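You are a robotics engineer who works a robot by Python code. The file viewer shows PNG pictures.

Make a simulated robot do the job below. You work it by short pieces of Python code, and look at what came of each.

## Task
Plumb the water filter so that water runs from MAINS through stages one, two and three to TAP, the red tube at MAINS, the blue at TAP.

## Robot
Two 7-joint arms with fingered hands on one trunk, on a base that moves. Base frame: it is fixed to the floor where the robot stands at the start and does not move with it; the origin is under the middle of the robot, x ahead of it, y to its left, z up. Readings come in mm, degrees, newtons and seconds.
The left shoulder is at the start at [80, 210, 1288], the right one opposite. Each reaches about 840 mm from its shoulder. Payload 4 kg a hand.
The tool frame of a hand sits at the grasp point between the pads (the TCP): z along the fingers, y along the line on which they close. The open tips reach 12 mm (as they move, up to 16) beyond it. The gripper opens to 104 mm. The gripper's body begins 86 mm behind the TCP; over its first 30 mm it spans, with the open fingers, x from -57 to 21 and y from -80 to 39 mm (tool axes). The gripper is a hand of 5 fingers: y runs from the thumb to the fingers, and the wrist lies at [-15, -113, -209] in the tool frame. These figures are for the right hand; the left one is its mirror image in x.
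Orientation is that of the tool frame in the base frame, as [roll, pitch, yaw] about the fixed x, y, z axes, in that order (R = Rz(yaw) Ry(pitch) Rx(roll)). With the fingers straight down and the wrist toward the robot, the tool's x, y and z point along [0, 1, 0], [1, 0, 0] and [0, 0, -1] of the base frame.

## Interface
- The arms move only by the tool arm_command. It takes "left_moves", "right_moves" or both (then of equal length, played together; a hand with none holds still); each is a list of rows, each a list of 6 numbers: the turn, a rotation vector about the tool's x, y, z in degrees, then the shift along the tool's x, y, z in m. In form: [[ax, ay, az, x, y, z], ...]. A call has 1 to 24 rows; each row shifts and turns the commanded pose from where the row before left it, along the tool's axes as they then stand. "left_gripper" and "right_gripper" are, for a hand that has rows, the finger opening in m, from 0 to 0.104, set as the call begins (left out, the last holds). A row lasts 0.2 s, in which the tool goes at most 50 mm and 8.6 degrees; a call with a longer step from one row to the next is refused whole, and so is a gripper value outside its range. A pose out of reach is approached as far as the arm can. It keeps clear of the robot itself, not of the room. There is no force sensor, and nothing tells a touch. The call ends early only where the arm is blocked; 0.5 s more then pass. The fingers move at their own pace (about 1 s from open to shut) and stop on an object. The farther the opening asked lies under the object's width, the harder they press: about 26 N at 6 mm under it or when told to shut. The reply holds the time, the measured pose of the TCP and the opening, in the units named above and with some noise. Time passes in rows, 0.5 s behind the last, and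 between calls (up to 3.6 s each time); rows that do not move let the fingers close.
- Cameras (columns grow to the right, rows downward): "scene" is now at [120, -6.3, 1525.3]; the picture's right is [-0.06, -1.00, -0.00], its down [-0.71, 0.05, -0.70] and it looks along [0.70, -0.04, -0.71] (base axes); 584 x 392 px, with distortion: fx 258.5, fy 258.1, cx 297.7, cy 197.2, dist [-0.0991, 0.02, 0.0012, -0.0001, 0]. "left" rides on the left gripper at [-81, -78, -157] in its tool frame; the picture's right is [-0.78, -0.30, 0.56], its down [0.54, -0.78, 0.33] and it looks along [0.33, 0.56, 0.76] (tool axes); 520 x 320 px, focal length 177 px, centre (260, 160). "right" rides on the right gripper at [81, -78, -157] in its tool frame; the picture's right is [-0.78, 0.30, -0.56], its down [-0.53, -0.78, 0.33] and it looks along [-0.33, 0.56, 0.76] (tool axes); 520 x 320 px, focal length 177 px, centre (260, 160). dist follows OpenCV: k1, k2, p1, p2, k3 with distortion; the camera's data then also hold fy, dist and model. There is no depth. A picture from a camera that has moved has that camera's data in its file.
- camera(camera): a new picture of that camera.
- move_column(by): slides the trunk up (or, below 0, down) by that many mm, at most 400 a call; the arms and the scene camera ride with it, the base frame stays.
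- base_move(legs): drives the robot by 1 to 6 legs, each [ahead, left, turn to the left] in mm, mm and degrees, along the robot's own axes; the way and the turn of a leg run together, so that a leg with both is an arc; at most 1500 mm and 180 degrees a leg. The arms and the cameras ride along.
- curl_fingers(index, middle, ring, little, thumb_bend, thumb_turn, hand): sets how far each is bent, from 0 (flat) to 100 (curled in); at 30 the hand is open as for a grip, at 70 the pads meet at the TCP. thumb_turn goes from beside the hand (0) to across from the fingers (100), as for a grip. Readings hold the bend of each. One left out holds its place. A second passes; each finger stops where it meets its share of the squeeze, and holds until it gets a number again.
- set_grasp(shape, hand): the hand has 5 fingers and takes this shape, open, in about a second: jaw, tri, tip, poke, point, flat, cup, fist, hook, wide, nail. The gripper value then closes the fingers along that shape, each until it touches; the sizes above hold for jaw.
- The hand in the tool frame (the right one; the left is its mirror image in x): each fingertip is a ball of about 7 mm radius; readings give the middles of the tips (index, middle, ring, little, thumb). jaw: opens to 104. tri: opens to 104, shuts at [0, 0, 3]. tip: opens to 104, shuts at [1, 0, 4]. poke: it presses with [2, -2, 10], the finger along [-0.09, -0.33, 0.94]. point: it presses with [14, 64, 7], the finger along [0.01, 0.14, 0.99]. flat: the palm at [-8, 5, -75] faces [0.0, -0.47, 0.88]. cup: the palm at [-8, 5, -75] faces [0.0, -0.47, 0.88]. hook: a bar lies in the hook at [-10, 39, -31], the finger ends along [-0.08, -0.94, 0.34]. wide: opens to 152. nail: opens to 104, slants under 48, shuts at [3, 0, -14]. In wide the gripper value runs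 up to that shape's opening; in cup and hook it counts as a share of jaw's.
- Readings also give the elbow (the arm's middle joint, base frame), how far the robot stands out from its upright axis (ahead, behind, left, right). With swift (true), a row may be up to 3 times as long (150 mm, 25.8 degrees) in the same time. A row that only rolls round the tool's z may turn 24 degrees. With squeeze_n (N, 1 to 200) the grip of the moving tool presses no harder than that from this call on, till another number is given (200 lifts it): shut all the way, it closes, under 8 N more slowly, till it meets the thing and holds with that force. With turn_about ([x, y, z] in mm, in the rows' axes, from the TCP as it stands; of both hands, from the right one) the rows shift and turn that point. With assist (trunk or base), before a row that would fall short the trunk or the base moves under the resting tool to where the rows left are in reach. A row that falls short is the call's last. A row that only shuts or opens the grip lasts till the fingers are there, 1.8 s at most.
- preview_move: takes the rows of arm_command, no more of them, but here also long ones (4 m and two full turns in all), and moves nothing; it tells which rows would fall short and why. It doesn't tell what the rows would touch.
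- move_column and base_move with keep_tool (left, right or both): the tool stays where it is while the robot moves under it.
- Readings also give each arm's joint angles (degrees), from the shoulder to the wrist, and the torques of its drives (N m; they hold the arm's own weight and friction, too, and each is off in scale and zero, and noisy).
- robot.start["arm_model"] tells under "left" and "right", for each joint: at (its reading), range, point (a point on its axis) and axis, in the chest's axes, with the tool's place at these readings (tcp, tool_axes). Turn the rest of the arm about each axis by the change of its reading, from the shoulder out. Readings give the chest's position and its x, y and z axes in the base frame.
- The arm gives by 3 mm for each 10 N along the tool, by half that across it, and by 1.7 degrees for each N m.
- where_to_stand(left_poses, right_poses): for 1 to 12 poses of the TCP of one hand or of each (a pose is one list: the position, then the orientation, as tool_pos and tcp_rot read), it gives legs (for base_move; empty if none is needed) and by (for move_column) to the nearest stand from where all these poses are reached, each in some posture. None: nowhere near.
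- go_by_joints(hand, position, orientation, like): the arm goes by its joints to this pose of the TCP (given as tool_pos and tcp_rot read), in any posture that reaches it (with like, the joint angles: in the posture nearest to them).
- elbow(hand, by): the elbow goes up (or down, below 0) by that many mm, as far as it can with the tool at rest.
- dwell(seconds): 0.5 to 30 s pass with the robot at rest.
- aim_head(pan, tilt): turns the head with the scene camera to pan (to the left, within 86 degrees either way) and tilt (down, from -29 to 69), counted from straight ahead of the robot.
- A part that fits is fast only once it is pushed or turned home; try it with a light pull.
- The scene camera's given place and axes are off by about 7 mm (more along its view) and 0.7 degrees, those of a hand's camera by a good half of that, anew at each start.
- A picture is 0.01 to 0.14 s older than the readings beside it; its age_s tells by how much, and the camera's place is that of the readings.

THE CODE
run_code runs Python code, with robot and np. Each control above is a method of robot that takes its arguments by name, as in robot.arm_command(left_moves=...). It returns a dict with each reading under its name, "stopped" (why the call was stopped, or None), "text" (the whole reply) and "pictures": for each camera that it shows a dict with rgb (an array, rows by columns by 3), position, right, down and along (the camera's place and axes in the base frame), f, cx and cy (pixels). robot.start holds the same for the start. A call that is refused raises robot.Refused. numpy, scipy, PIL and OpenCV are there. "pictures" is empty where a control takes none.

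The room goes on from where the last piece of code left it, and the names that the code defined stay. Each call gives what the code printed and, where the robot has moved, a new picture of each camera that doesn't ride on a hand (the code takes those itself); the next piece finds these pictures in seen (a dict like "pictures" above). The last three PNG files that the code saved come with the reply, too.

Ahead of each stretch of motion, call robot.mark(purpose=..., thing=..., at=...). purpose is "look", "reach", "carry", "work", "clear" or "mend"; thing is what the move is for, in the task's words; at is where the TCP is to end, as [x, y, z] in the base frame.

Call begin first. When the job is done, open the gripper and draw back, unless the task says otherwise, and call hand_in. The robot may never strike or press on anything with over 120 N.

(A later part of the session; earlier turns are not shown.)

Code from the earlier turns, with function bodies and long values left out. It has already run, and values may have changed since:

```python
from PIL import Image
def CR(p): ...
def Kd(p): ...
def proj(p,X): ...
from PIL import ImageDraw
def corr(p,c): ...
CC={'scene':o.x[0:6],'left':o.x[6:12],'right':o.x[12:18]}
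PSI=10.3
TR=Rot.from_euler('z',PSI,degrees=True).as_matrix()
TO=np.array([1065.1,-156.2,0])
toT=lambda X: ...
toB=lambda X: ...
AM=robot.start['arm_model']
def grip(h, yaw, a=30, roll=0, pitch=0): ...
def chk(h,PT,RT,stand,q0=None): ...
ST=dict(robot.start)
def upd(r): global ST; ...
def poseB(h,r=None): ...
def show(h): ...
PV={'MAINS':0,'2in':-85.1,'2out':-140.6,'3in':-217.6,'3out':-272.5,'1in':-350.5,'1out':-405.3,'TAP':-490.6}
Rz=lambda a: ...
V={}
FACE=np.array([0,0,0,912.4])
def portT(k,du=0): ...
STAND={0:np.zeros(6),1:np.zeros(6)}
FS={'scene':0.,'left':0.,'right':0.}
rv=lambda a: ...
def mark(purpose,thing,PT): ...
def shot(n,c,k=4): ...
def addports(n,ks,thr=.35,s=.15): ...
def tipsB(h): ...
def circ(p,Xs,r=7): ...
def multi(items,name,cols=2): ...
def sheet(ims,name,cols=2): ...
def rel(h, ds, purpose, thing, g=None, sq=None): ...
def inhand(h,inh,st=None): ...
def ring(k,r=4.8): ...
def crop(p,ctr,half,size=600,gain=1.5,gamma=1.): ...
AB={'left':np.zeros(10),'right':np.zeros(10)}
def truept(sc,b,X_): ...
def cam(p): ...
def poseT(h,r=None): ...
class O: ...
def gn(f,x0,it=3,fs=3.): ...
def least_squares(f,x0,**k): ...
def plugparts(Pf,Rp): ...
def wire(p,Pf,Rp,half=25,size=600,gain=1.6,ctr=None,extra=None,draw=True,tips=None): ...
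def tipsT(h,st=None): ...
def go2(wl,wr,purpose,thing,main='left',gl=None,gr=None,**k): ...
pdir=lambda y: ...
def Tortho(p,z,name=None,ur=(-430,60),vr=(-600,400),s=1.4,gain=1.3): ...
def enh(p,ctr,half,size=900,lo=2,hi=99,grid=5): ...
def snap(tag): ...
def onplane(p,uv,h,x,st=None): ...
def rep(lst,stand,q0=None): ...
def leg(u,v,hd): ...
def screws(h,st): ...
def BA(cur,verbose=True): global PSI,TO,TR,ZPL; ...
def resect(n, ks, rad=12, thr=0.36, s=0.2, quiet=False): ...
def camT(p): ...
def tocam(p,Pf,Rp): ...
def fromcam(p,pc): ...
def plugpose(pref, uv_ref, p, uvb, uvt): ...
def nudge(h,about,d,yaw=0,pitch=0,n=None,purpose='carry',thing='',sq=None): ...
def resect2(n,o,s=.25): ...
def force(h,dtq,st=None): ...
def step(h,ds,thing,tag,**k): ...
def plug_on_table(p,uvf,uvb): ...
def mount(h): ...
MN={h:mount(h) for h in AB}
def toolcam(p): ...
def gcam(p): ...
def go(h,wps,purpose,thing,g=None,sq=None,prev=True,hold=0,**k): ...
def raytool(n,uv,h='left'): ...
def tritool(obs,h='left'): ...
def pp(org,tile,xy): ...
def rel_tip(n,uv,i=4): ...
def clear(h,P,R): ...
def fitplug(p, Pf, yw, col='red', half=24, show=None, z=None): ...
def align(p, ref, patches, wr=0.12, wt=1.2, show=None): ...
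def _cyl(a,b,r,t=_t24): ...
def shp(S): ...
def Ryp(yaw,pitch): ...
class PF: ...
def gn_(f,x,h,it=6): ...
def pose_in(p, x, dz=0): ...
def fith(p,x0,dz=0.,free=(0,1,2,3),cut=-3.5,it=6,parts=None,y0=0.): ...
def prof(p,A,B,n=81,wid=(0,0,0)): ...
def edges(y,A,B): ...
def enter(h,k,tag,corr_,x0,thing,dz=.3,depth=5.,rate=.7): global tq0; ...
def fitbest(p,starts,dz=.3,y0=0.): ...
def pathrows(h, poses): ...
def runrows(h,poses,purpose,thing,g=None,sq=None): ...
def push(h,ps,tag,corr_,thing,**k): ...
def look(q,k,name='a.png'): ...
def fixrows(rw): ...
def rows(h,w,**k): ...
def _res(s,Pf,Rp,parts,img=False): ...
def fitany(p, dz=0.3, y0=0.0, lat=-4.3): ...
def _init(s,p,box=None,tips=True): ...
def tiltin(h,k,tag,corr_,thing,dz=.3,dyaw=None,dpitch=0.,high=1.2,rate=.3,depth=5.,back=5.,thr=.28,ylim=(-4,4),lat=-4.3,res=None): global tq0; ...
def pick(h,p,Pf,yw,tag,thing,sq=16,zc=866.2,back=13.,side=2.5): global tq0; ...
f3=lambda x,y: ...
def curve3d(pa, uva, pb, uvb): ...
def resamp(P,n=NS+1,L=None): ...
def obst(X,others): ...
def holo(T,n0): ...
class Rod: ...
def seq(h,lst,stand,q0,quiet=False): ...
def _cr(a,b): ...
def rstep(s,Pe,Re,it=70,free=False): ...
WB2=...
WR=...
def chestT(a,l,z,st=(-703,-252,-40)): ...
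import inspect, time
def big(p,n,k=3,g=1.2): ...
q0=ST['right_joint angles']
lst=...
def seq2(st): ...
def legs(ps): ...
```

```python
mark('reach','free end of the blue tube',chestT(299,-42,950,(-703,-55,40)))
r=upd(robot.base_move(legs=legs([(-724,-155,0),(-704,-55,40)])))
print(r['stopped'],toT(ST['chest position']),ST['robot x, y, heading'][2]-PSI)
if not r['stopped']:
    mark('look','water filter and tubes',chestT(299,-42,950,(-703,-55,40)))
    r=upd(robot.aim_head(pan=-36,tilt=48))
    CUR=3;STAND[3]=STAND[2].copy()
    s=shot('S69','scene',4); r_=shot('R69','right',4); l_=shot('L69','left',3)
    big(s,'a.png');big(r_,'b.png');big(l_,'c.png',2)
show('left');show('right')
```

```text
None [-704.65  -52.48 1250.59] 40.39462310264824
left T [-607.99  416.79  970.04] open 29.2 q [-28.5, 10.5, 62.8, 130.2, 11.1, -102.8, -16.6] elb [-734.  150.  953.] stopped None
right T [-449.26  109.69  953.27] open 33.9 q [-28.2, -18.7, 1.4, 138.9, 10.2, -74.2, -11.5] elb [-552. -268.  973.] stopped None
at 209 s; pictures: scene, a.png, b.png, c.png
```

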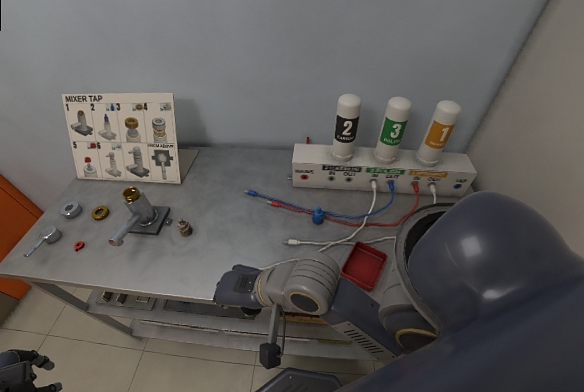

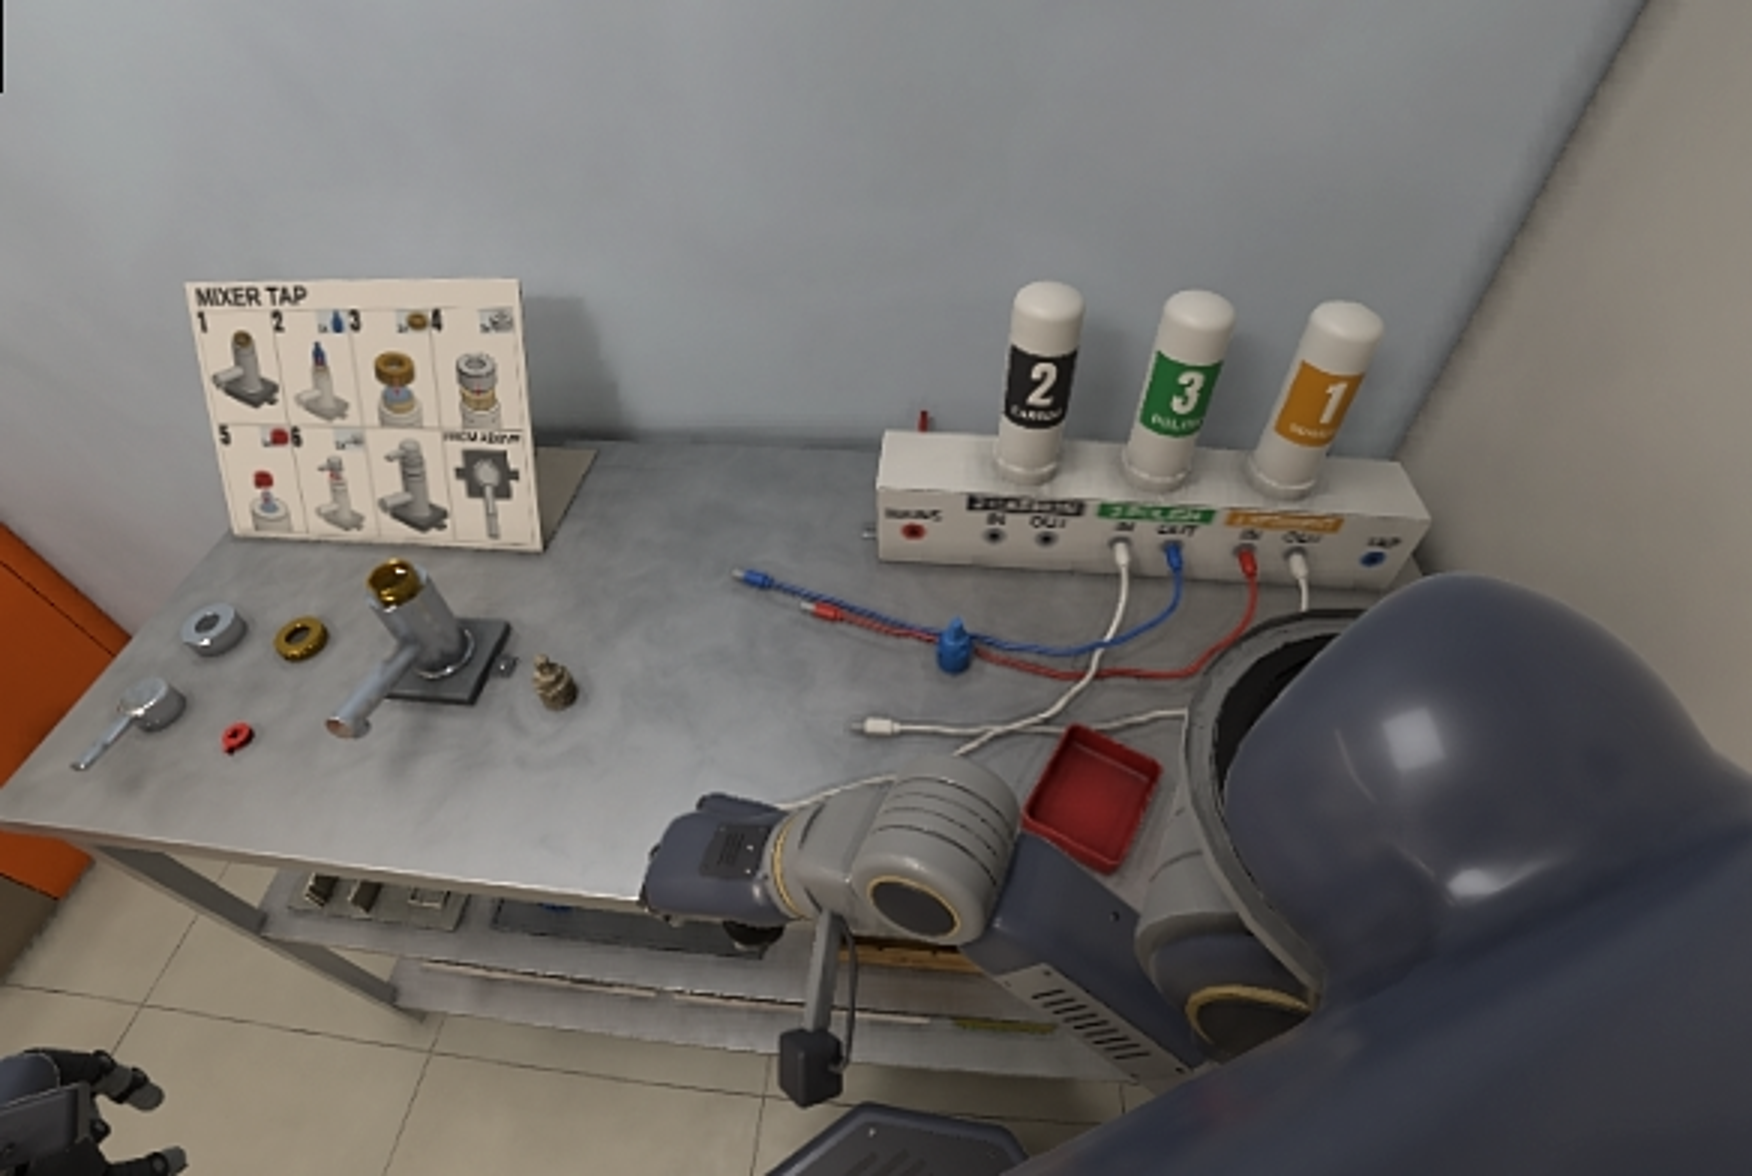

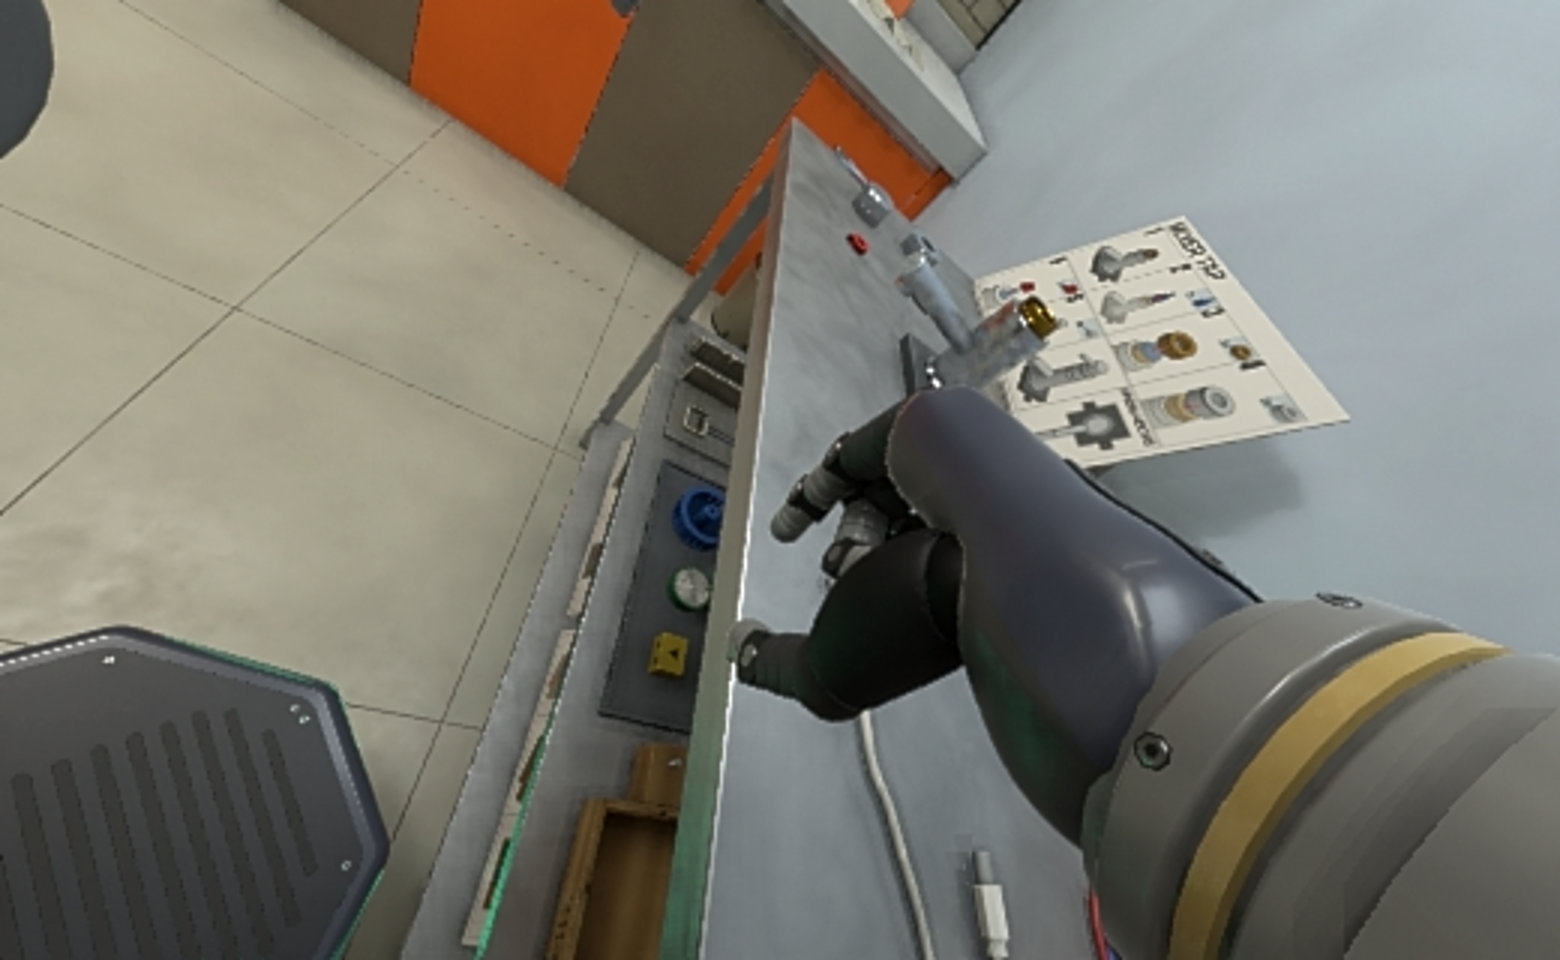

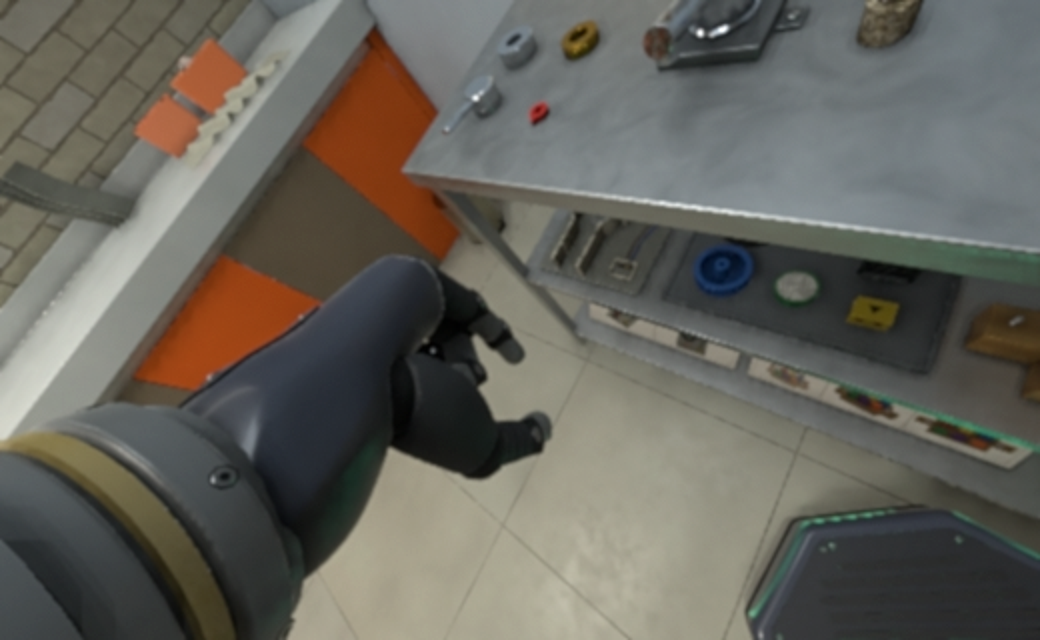

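```python
print(PV, FACE)
import copy
SAVE=copy.deepcopy((STAND,AB,CC,FS,TO,TR,FACE,PV))
addports('S69',['MAINS','2in','2out','TAP'],thr=.45)
print({n:list(V[n]['obs']) for n in V if V[n]['obs']})
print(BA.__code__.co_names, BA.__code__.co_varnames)
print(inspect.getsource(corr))
```

```text
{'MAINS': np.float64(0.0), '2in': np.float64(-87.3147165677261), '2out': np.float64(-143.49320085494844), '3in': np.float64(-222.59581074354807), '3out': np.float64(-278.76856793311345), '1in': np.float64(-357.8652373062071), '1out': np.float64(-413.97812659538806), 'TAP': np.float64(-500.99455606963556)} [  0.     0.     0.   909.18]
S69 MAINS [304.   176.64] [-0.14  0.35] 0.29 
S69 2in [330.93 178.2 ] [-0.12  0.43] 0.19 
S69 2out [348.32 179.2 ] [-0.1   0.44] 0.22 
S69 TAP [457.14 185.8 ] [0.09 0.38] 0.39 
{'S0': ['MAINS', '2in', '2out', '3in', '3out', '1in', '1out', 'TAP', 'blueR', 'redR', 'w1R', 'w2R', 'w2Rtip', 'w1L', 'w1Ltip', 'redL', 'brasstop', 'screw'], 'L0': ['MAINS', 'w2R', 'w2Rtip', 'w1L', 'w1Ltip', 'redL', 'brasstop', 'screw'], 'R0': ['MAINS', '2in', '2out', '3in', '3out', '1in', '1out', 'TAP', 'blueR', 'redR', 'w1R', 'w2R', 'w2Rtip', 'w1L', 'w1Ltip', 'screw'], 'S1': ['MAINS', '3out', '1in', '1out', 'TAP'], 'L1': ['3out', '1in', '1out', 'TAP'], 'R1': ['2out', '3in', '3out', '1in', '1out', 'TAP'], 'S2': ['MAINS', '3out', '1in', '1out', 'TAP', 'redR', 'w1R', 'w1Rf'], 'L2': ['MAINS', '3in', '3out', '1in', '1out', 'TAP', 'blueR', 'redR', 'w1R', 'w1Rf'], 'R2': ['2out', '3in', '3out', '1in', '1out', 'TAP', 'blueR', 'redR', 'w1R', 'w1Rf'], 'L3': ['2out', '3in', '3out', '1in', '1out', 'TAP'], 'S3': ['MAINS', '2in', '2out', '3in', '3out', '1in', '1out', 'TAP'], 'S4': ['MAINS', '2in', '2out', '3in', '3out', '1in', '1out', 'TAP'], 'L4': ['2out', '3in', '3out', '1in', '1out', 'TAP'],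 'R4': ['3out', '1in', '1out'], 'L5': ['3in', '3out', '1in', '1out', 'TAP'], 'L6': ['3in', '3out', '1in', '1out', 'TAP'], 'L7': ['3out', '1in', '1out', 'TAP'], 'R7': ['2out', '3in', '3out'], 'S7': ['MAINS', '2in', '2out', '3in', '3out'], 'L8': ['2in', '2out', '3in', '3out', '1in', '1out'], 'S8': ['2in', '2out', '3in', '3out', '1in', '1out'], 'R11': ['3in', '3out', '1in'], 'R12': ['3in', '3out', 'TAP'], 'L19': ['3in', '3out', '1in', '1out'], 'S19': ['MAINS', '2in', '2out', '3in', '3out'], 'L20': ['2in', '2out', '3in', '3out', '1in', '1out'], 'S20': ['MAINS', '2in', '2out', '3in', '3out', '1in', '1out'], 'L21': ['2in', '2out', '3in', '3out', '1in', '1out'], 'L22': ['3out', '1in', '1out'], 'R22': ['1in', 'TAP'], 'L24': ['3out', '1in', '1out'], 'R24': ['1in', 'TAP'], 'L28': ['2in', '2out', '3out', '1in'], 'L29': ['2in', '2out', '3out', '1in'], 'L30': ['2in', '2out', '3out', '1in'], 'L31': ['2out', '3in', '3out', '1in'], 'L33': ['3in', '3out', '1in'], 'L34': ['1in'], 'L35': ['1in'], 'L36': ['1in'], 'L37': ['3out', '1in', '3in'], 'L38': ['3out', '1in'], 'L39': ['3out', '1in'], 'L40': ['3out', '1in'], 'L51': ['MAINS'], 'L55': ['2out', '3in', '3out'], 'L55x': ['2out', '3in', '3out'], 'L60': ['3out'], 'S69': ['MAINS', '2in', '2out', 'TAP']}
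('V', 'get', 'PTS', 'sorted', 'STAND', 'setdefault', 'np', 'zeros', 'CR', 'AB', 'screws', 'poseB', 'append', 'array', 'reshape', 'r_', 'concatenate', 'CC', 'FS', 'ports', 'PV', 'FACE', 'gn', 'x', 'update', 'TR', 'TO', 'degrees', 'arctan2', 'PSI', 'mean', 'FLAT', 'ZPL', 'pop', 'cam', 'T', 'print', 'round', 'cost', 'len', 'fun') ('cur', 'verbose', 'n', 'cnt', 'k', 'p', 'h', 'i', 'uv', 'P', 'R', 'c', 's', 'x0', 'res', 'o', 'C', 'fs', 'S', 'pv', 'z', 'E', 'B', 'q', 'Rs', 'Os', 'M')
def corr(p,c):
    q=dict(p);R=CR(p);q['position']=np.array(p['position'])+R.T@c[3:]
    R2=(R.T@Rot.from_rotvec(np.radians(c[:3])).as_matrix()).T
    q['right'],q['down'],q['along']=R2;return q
at 209 s; pictures: none, as the robot has not moved
```

```python
BA(3)
print(STAND,TO,PSI,FACE,ZPL)
s=V['S69']
for k in('MAINS','2in','2out','TAP'): print(k,s['obs'][k][0]-proj(cam(s),toB(portT(k))))
Pb,yb=fitplug(s,np.array([-41,188,0]),79,'blue',half=14)
Pr,yr=fitplug(s,np.array([-80.6,104,0]),78,'red',half=14)
sheet([wire(s,Pb,Rz(yb),half=20),wire(s,Pr,Rz(yr),half=20),wire(s,np.array([-224,33,ZPL]),Rz(94),half=20)],'a.png',3)
Tortho(s,865,'b.png')
```

```text
cost 80.3 n 868
scene [ -0.19  -0.27  -0.04   3.01   3.97 -10.97] -0.0004
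left [-0.45  0.11  0.29  0.85 -1.44 -2.56] -0.0016
right [-0.11  0.53 -0.03 -1.26 -0.86 -2.86] 0.0012
stands {0: array([-0.  ,  0.  ,  0.29,  3.38, -3.1 , -0.01]), 1: array([ 0.01,  0.  ,  0.3 ,  4.47, -2.1 , -0.13]), 2: array([ 0.03,  0.  ,  0.34,  3.9 , -3.3 ,  0.14]), 3: array([-0.  , -0.  ,  0.27,  2.25, -2.39,  0.  ])}
arms {'left': array([ 0.02,  0.  , -0.11, -0.03,  0.11, -0.07,  0.1 ,  0.88,  0.53, -0.24,  2.39,  0.48, -0.24]), 'right': array([ 0.01,  0.01,  0.1 , -0.04, -0.  ,  0.02, -0.04, -1.9 ,  0.11,  0.31, -1.64,  0.3 ,  0.31])}
ports [   0.    -87.06 -143.11 -222.23 -278.18 -357.16 -413.15 -500.04] z 908.77 plug z 867.64
{0: array([-0.  ,  0.  ,  0.29,  3.38, -3.1 , -0.01]), 1: array([ 0.01,  0.  ,  0.3 ,  4.47, -2.1 , -0.13]), 2: array([ 0.03,  0.  ,  0.34,  3.9 , -3.3 ,  0.14]), 3: array([-0.  , -0.  ,  0.27,  2.25, -2.39,  0.  ])} [1067.35 -158.61    0.  ] 10.572688703219272 [  0.     0.     0.   908.77] 867.6413756007415
MAINS [-0.01 -0.05]
2in [0.   0.03]
2out [0.   0.04]
TAP [ 0.   -0.02]
fit [-42.43 179.04  74.86] 0.053
fit [-82.82  94.92  73.99] 0.094
at 209 s; pictures: a.png, b.png
```

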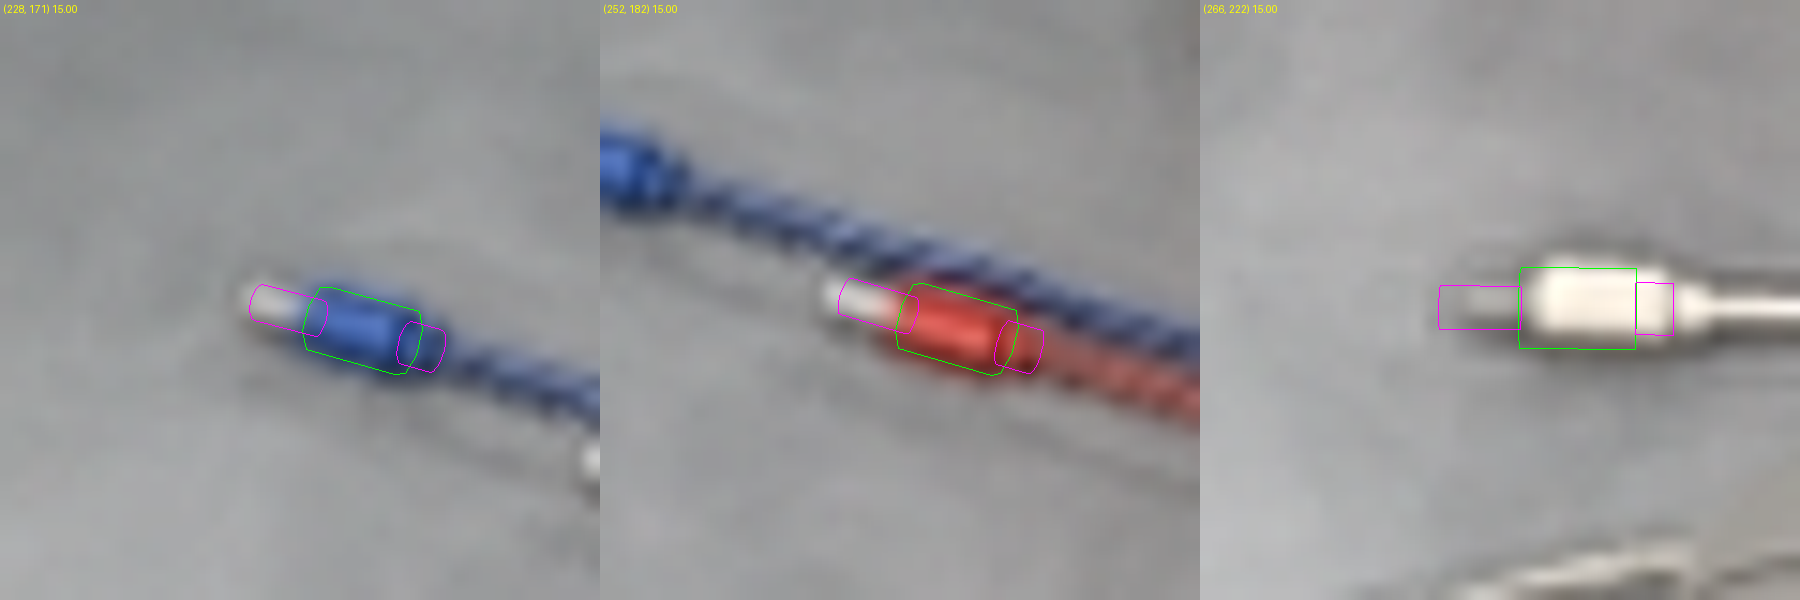

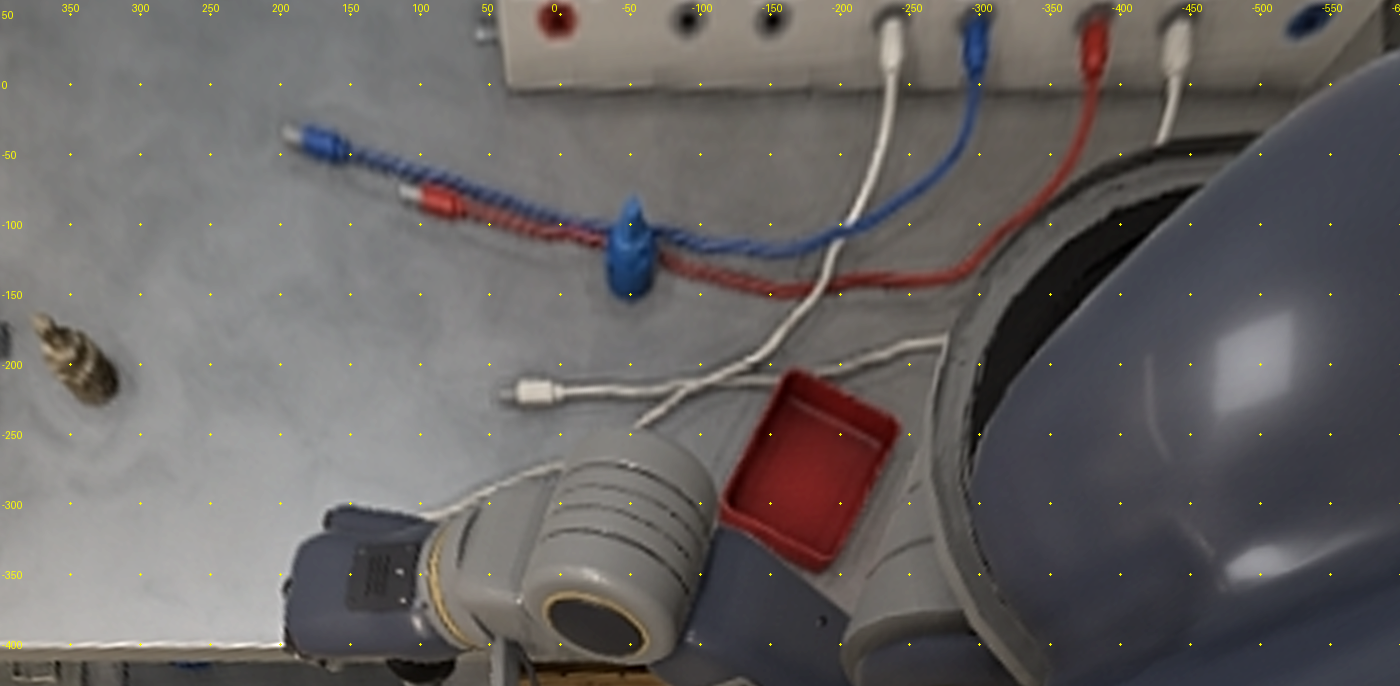

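```python
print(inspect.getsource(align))
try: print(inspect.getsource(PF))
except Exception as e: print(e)
print(MN)
print(SAVE[1],SAVE[2])
a=V['L69']['rgb'].astype(float);b=V['R69']['rgb'][:,::-1].astype(float)
def up(x,k=4,g=2.2,box=(0,110,300,320)): return Image.fromarray(np.clip(255*(x/255)**.6*1.2,0,255).astype(np.uint8)).crop(box).resize(((box[2]-box[0])*k,(box[3]-box[1])*k),Image.BICUBIC)
up(a,5).save('a.png');up(b,5).save('b.png')
for n in('L69','R69'): p=V[n];print(p['f'],p['cx'],p['cy'],p['st'][p['cam']+'_fingertips'],p['st'][p['cam']+'_bend'])
```

```text
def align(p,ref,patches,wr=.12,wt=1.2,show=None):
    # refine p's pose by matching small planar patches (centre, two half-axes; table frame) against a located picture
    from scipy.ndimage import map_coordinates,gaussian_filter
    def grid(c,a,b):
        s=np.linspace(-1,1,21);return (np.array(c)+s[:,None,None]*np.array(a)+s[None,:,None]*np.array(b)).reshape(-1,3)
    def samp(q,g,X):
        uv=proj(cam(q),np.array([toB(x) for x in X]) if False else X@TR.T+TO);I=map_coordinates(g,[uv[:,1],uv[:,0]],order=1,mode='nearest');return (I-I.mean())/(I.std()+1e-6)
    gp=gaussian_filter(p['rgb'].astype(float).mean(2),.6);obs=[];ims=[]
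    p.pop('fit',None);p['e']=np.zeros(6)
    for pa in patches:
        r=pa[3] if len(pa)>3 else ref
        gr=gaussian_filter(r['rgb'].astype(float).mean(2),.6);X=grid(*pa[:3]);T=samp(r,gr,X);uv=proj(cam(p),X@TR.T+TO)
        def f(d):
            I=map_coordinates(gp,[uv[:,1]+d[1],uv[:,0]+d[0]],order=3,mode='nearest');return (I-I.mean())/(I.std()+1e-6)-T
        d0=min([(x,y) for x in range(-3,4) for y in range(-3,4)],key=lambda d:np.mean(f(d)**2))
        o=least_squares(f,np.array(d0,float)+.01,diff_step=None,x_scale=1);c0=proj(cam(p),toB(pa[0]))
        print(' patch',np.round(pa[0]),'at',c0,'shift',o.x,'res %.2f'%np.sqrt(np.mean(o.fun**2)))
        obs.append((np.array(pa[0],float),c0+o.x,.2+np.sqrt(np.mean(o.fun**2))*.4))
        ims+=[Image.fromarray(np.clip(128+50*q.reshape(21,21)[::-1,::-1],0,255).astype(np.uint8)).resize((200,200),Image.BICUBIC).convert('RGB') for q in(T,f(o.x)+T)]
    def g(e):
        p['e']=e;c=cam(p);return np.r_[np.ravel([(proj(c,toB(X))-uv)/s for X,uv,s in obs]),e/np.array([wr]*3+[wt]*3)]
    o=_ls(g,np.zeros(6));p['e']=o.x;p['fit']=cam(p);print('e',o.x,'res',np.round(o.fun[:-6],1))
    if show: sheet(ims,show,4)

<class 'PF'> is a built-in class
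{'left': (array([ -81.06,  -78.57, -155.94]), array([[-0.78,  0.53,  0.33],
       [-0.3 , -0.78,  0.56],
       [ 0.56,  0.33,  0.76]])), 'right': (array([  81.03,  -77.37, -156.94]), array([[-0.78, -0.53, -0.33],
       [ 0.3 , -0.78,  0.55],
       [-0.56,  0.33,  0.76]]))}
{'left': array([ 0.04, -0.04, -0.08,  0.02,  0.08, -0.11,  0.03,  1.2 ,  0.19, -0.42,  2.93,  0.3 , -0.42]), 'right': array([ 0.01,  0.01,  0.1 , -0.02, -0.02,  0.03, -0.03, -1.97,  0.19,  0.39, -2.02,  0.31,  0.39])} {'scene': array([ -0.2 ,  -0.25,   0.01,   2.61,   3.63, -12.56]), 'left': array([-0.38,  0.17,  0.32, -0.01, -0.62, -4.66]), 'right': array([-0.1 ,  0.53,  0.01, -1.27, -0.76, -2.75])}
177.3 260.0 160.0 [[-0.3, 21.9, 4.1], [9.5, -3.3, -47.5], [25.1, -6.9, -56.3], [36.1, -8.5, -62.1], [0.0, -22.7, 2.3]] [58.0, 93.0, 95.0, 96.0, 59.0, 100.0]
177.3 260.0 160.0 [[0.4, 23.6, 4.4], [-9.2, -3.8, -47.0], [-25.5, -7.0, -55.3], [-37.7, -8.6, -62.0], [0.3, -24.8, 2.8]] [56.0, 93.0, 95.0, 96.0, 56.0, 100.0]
at 209 s; pictures: a.png, b.png
```

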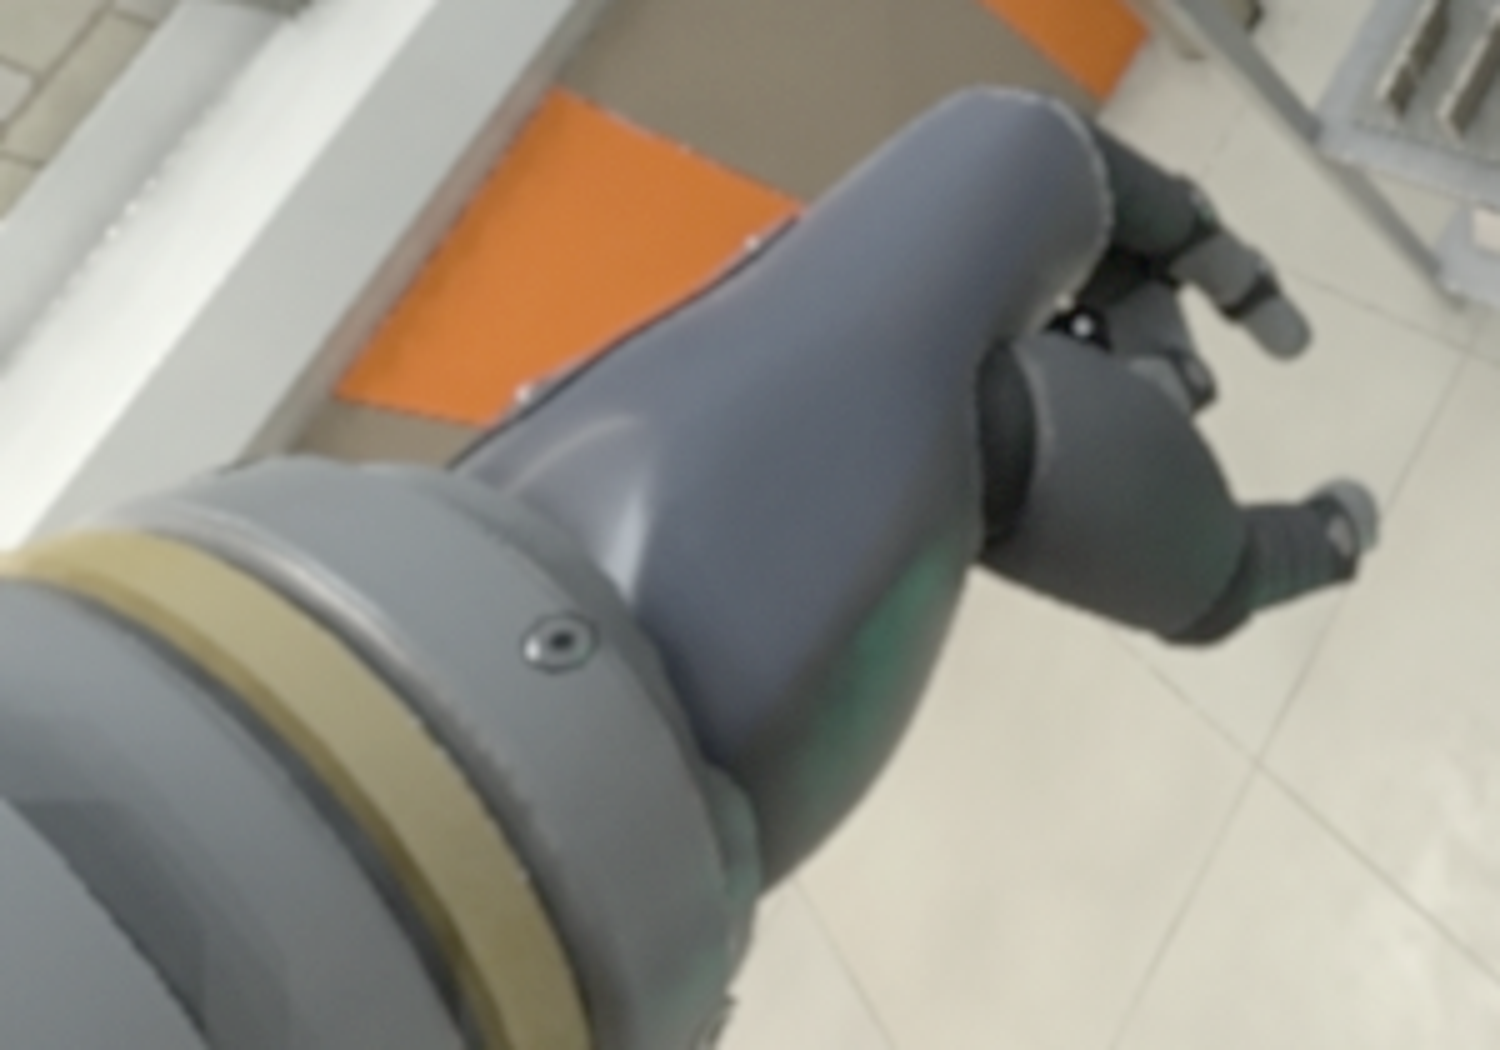

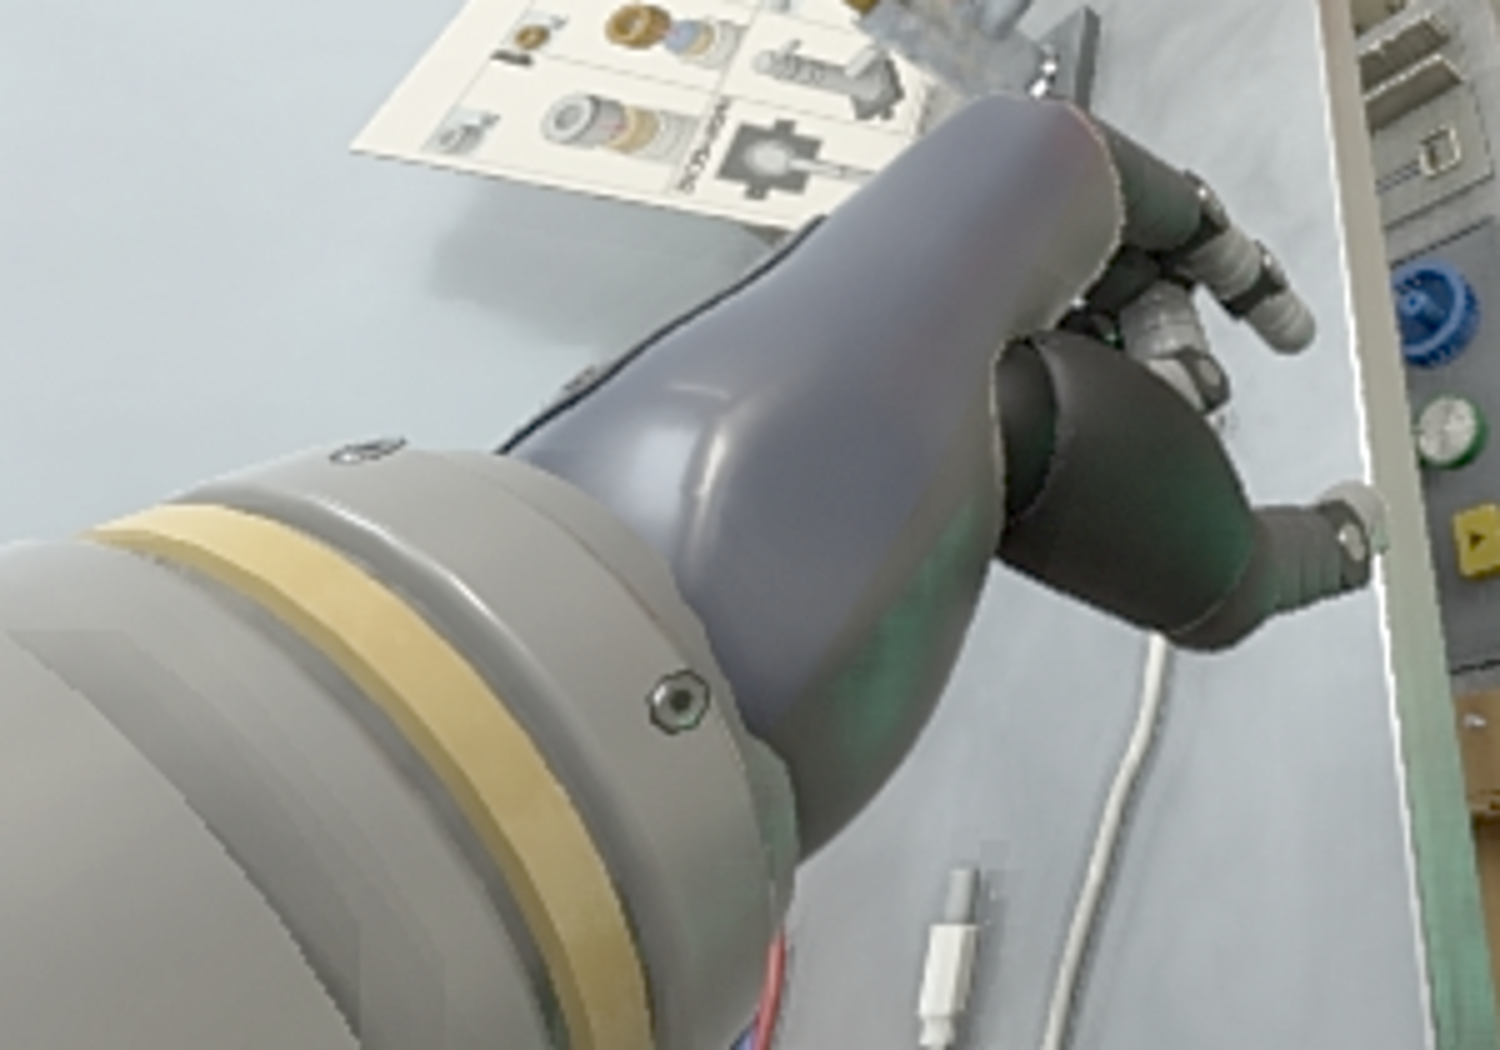

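```python
ML=np.mean([V[n]['rgb'].astype(float) for n in V if V[n]['cam']=='left'],0)
MR=np.mean([V[n]['rgb'].astype(float) for n in V if V[n]['cam']=='right'],0)[:,::-1]
def upg(x,n,k=5,box=(0,110,300,320)):
    im=up(x,k,box=box);d=ImageDraw.Draw(im)
    for X in range(box[0],box[2],20):
        for Y in range(120,box[3],20): d.point([((X-box[0]+.5)*k+i,(Y-box[1]+.5)*k+j) for i in(0,1) for j in(0,1)],fill=(255,0,0))
    for X in range(box[0],box[2],20): d.text(((X-box[0])*k,0),str(X),fill=(255,0,0))
    for Y in range(120,box[3],20): d.text((0,(Y-box[1])*k),str(Y),fill=(255,0,0))
    im.save(n)
upg(ML,'a.png');upg(MR,'b.png')
for h in('left','right'):
    m=AM[h];Rt=np.array(m['tool_axes']).T
    print(h,'j7',Rt.T@np.array(m['axis'][6]),Rt.T@(np.array(m['point'][6])-m['tcp']),Rt.T@(np.array(m['point'][5])-m['tcp']))
# mount as given, averaged over stored pictures
for h in('left','right'):
    A=[];Rs=[]
    for n in V:
        p=V[n]
        if p['cam']==h and 'st' in p:
            P,R=poseB(h,p['st']);A.append(R.T@(np.array(p['position'])-P));Rs.append(R.T@CR(p).T)
    print(h,len(A),np.median(A,0),np.std(A,0));print(np.round(np.median(Rs,0),4).tolist(),np.round(MN[h][1],4).tolist())
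```

```text
left j7 [-0.  -0.6 -0.8] [  15.01  -71.28 -153.35] [  14.97 -113.39 -209.3 ]
right j7 [-0.   0.6  0.8] [ -15.01  -71.42 -153.33] [ -15.08 -113.55 -209.16]
left 76 [ -80.93  -78.77 -156.24] [19.61  4.43 20.42]
[[-0.7759, 0.5353, 0.3342], [-0.2967, -0.7766, 0.5558], [0.5569, 0.3322, 0.7613]] [[-0.776, 0.5348, 0.3344], [-0.2957, -0.7767, 0.5561], [0.5571, 0.3327, 0.7609]]
right 27 [  81.03  -77.33 -157.03] [1.02 3.24 6.51]
[[-0.7768, -0.5336, -0.334], [0.2958, -0.7778, 0.5547], [-0.5559, 0.3321, 0.762]] [[-0.7768, -0.5338, -0.3342], [0.2957, -0.7776, 0.5549], [-0.5561, 0.3322, 0.7619]]
at 209 s; pictures: a.png, b.png
```

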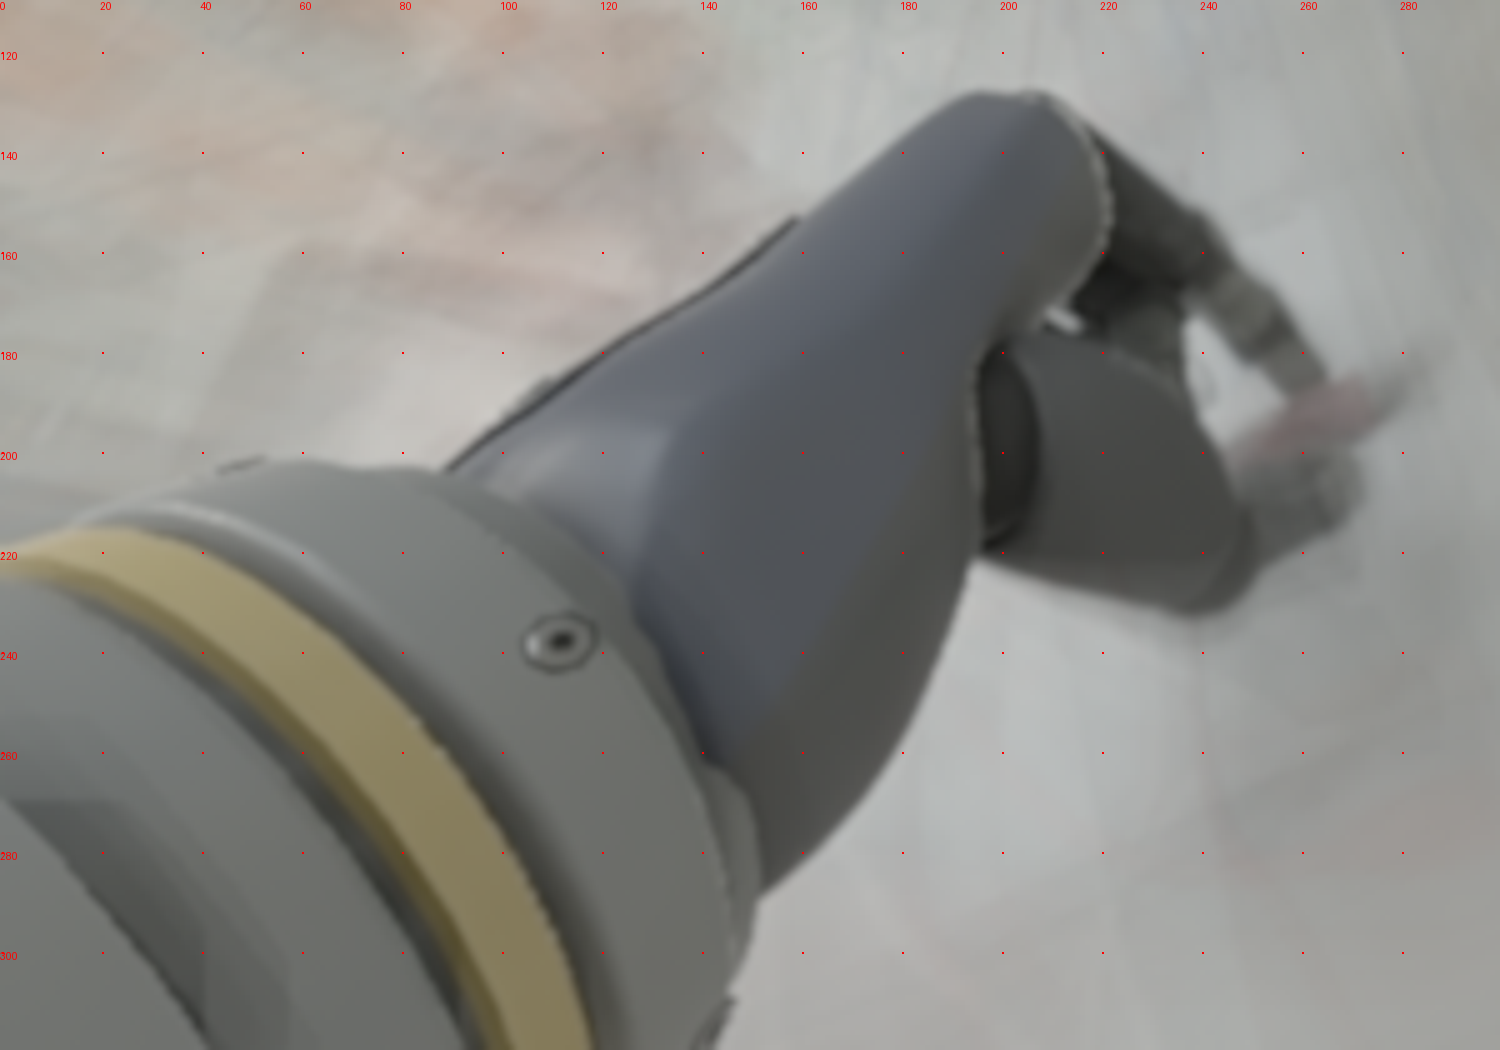

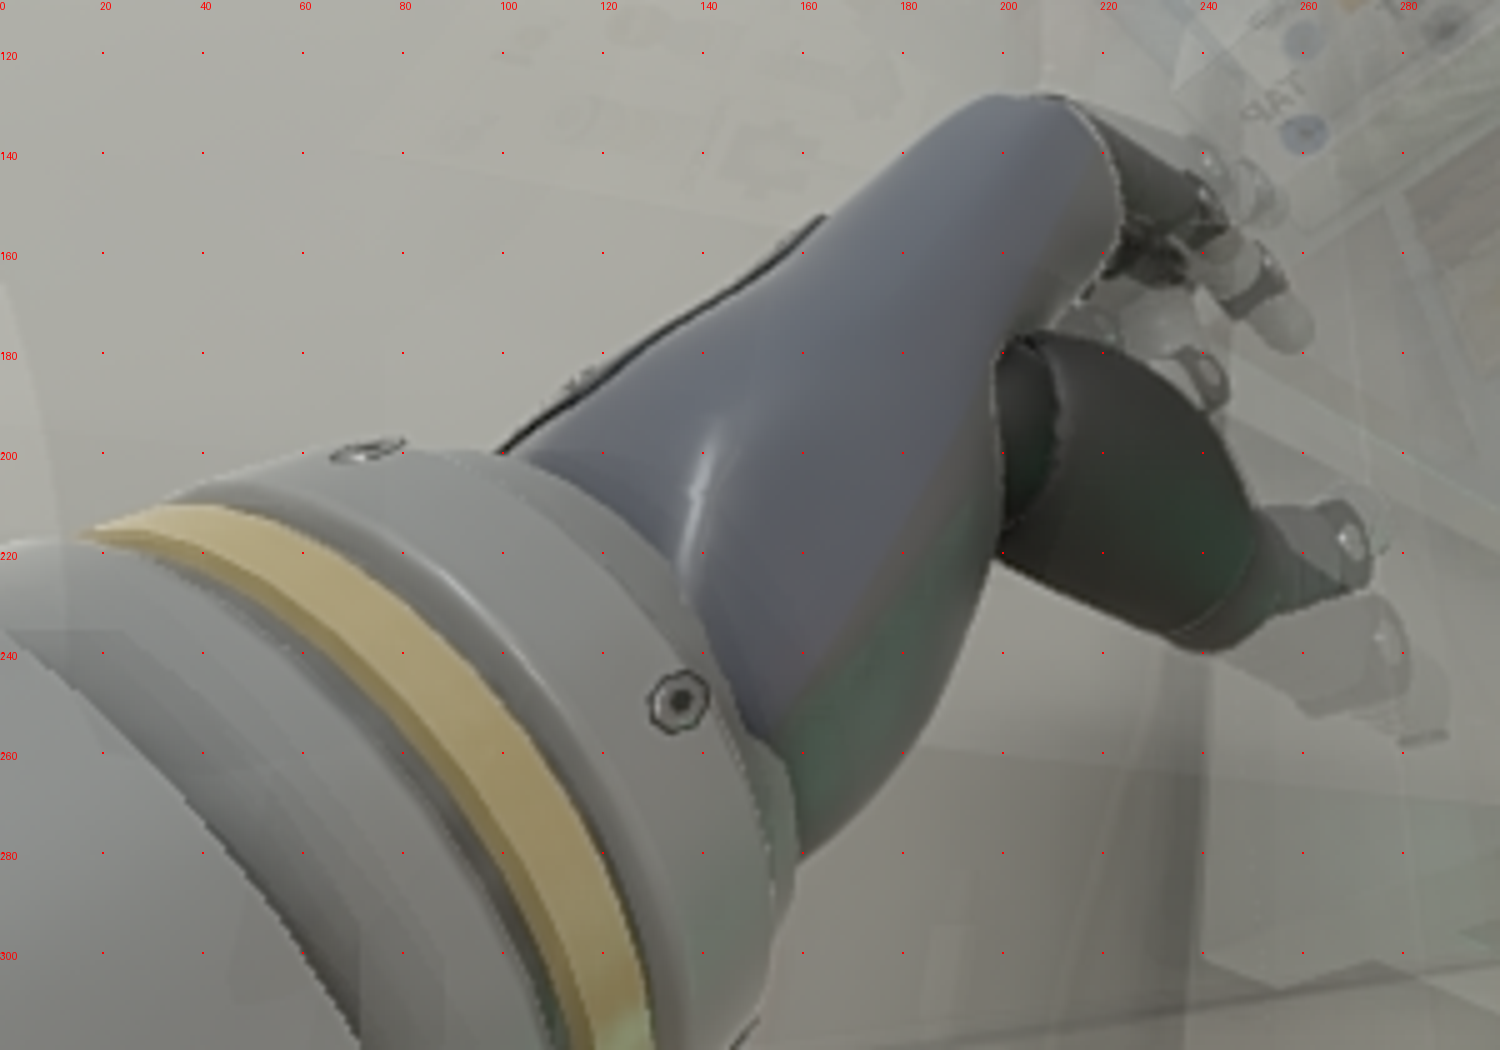

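```python
from scipy.ndimage import gaussian_filter,map_coordinates
from scipy.interpolate import splprep,splev
f0=177.3
CCl_old=SAVE[2]['left'].copy()
def mountL(c): return MN['left'][0]+MN['left'][1]@c[3:], MN['left'][1]@rv(c[:3])
oL,RL=mountL(CCl_old)
# check of pixel convention
p=V['L69'];print(Kd(p))
Kc=np.array(Kd(p)[0])[:2,2]
def edge(I,pts,nrm,sg,w=3.,sig=.9):
    g=gaussian_filter(I,sig);t=np.arange(-w,w+.01,.05);out=[]
    for p_,n_ in zip(pts,nrm):
        q=p_+t[:,None]*n_;v=map_coordinates(g,[q[:,1],q[:,0]],order=3,mode='nearest');d=np.gradient(v)*sg;out.append(p_+t[np.argmax(d)]*n_)
    return np.array(out)
def curve(P,n):
    P=np.array(P,float);tck,_=splprep(P.T,s=0,k=min(3,len(P)-1));u=np.linspace(0,1,n);q=np.array(splev(u,tck)).T;d=np.array(splev(u,tck,der=1)).T;d/=np.linalg.norm(d,axis=1)[:,None];return q,np.c_[d[:,1],-d[:,0]]
yel=lambda M:(M[...,0]-M[...,2])/(M.sum(2)+20);lum=lambda M:M.mean(2)
CUR_=[('y1',[(22,215),(40,221),(60,233),(80,250),(100,277),(114,308)],yel,-1,'ring'),
('y2',[(15,226),(40,240),(60,257),(80,284),(93,309)],yel,1,'ring'),
('top',[(164,150),(170,145),(185,133),(194,128)],lum,1,'sil'),
('top2',[(94,198),(100,194),(125,176),(140,167),(154,156)],lum,1,'sil'),
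('bot',[(156,285),(170,271),(182,251),(191,230)],lum,-1,'sil'),
('rim',[(220,143),(222,152),(220,161),(215,167)],lum,-1,'sil'),
('rim2',[(195,184),(194.5,195),(195,210)],lum,-1,'sil')]
A0=np.array([15,-113.45,-209.2]);AX=np.array([0,.6,.8])
rayL=lambda q:(np.c_[(q-Kc)/f0,np.ones(len(q))])@RL.T
D3=[]
for nm,P,ch,sg,kind in CUR_:
    q,n_=curve(P,12);e=edge(ch(ML),q,n_,sg);r_=rayL(e)
    if kind=='ring':
        def ff(x):
            t=(x[0]-(oL-A0)@AX)/(r_@AX);X=oL+r_*t[:,None];return np.linalg.norm(np.cross(X-A0,AX),axis=1)-x[1]
        o=least_squares(ff,[45,35]);t=(o.x[0]-(oL-A0)@AX)/(r_@AX);print(nm,o.x,np.round(o.fun,1))
    else:
        w=oL-A0;pr=lambda v:v-np.outer(v@AX,AX);rp=pr(r_);wp=w-(w@AX)*AX;t=-(rp@wp)/(rp*rp).sum(1)
        if nm.startswith('rim'): t*=.85
    print(nm,'depth',np.round(t));D3.append((oL+r_*t[:,None],n_,e))
```

```text
(array([[177.3,   0. , 260. ],
       [  0. , 177.3, 160. ],
       [  0. ,   0. ,   1. ]]), array([0., 0., 0., 0., 0.]))
y1 [59.27 98.01] [0. 0. 0. 0. 0. 0. 0. 0. 0. 0. 0. 0.]
y1 depth [-0. -0. -0. -0. -0. -0. -0. -0. -0. -0. -0. -0.]
y2 [59.27 98.01] [0. 0. 0. 0. 0. 0. 0. 0. 0. 0. 0. 0.]
y2 depth [-0. -0. -0. -0. -0. -0. -0. -0. -0. -0. -0. -0.]
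top depth [113. 114. 116. 118. 119. 121. 123. 125. 126. 128. 131. 134.]
top2 depth [ 77.  79.  81.  84.  86.  89.  91.  94.  97. 100. 103. 106.]
bot depth [ 79.  81.  84.  86.  89.  92.  95.  98. 101. 105. 109. 113.]
rim depth [158. 160. 161. 162. 162. 161. 160. 158. 155. 153. 150. 147.]
rim2 depth [119. 118. 117. 116. 115. 115. 114. 113. 112. 111. 109. 108.]
at 209 s; pictures: none, as the robot has not moved
```

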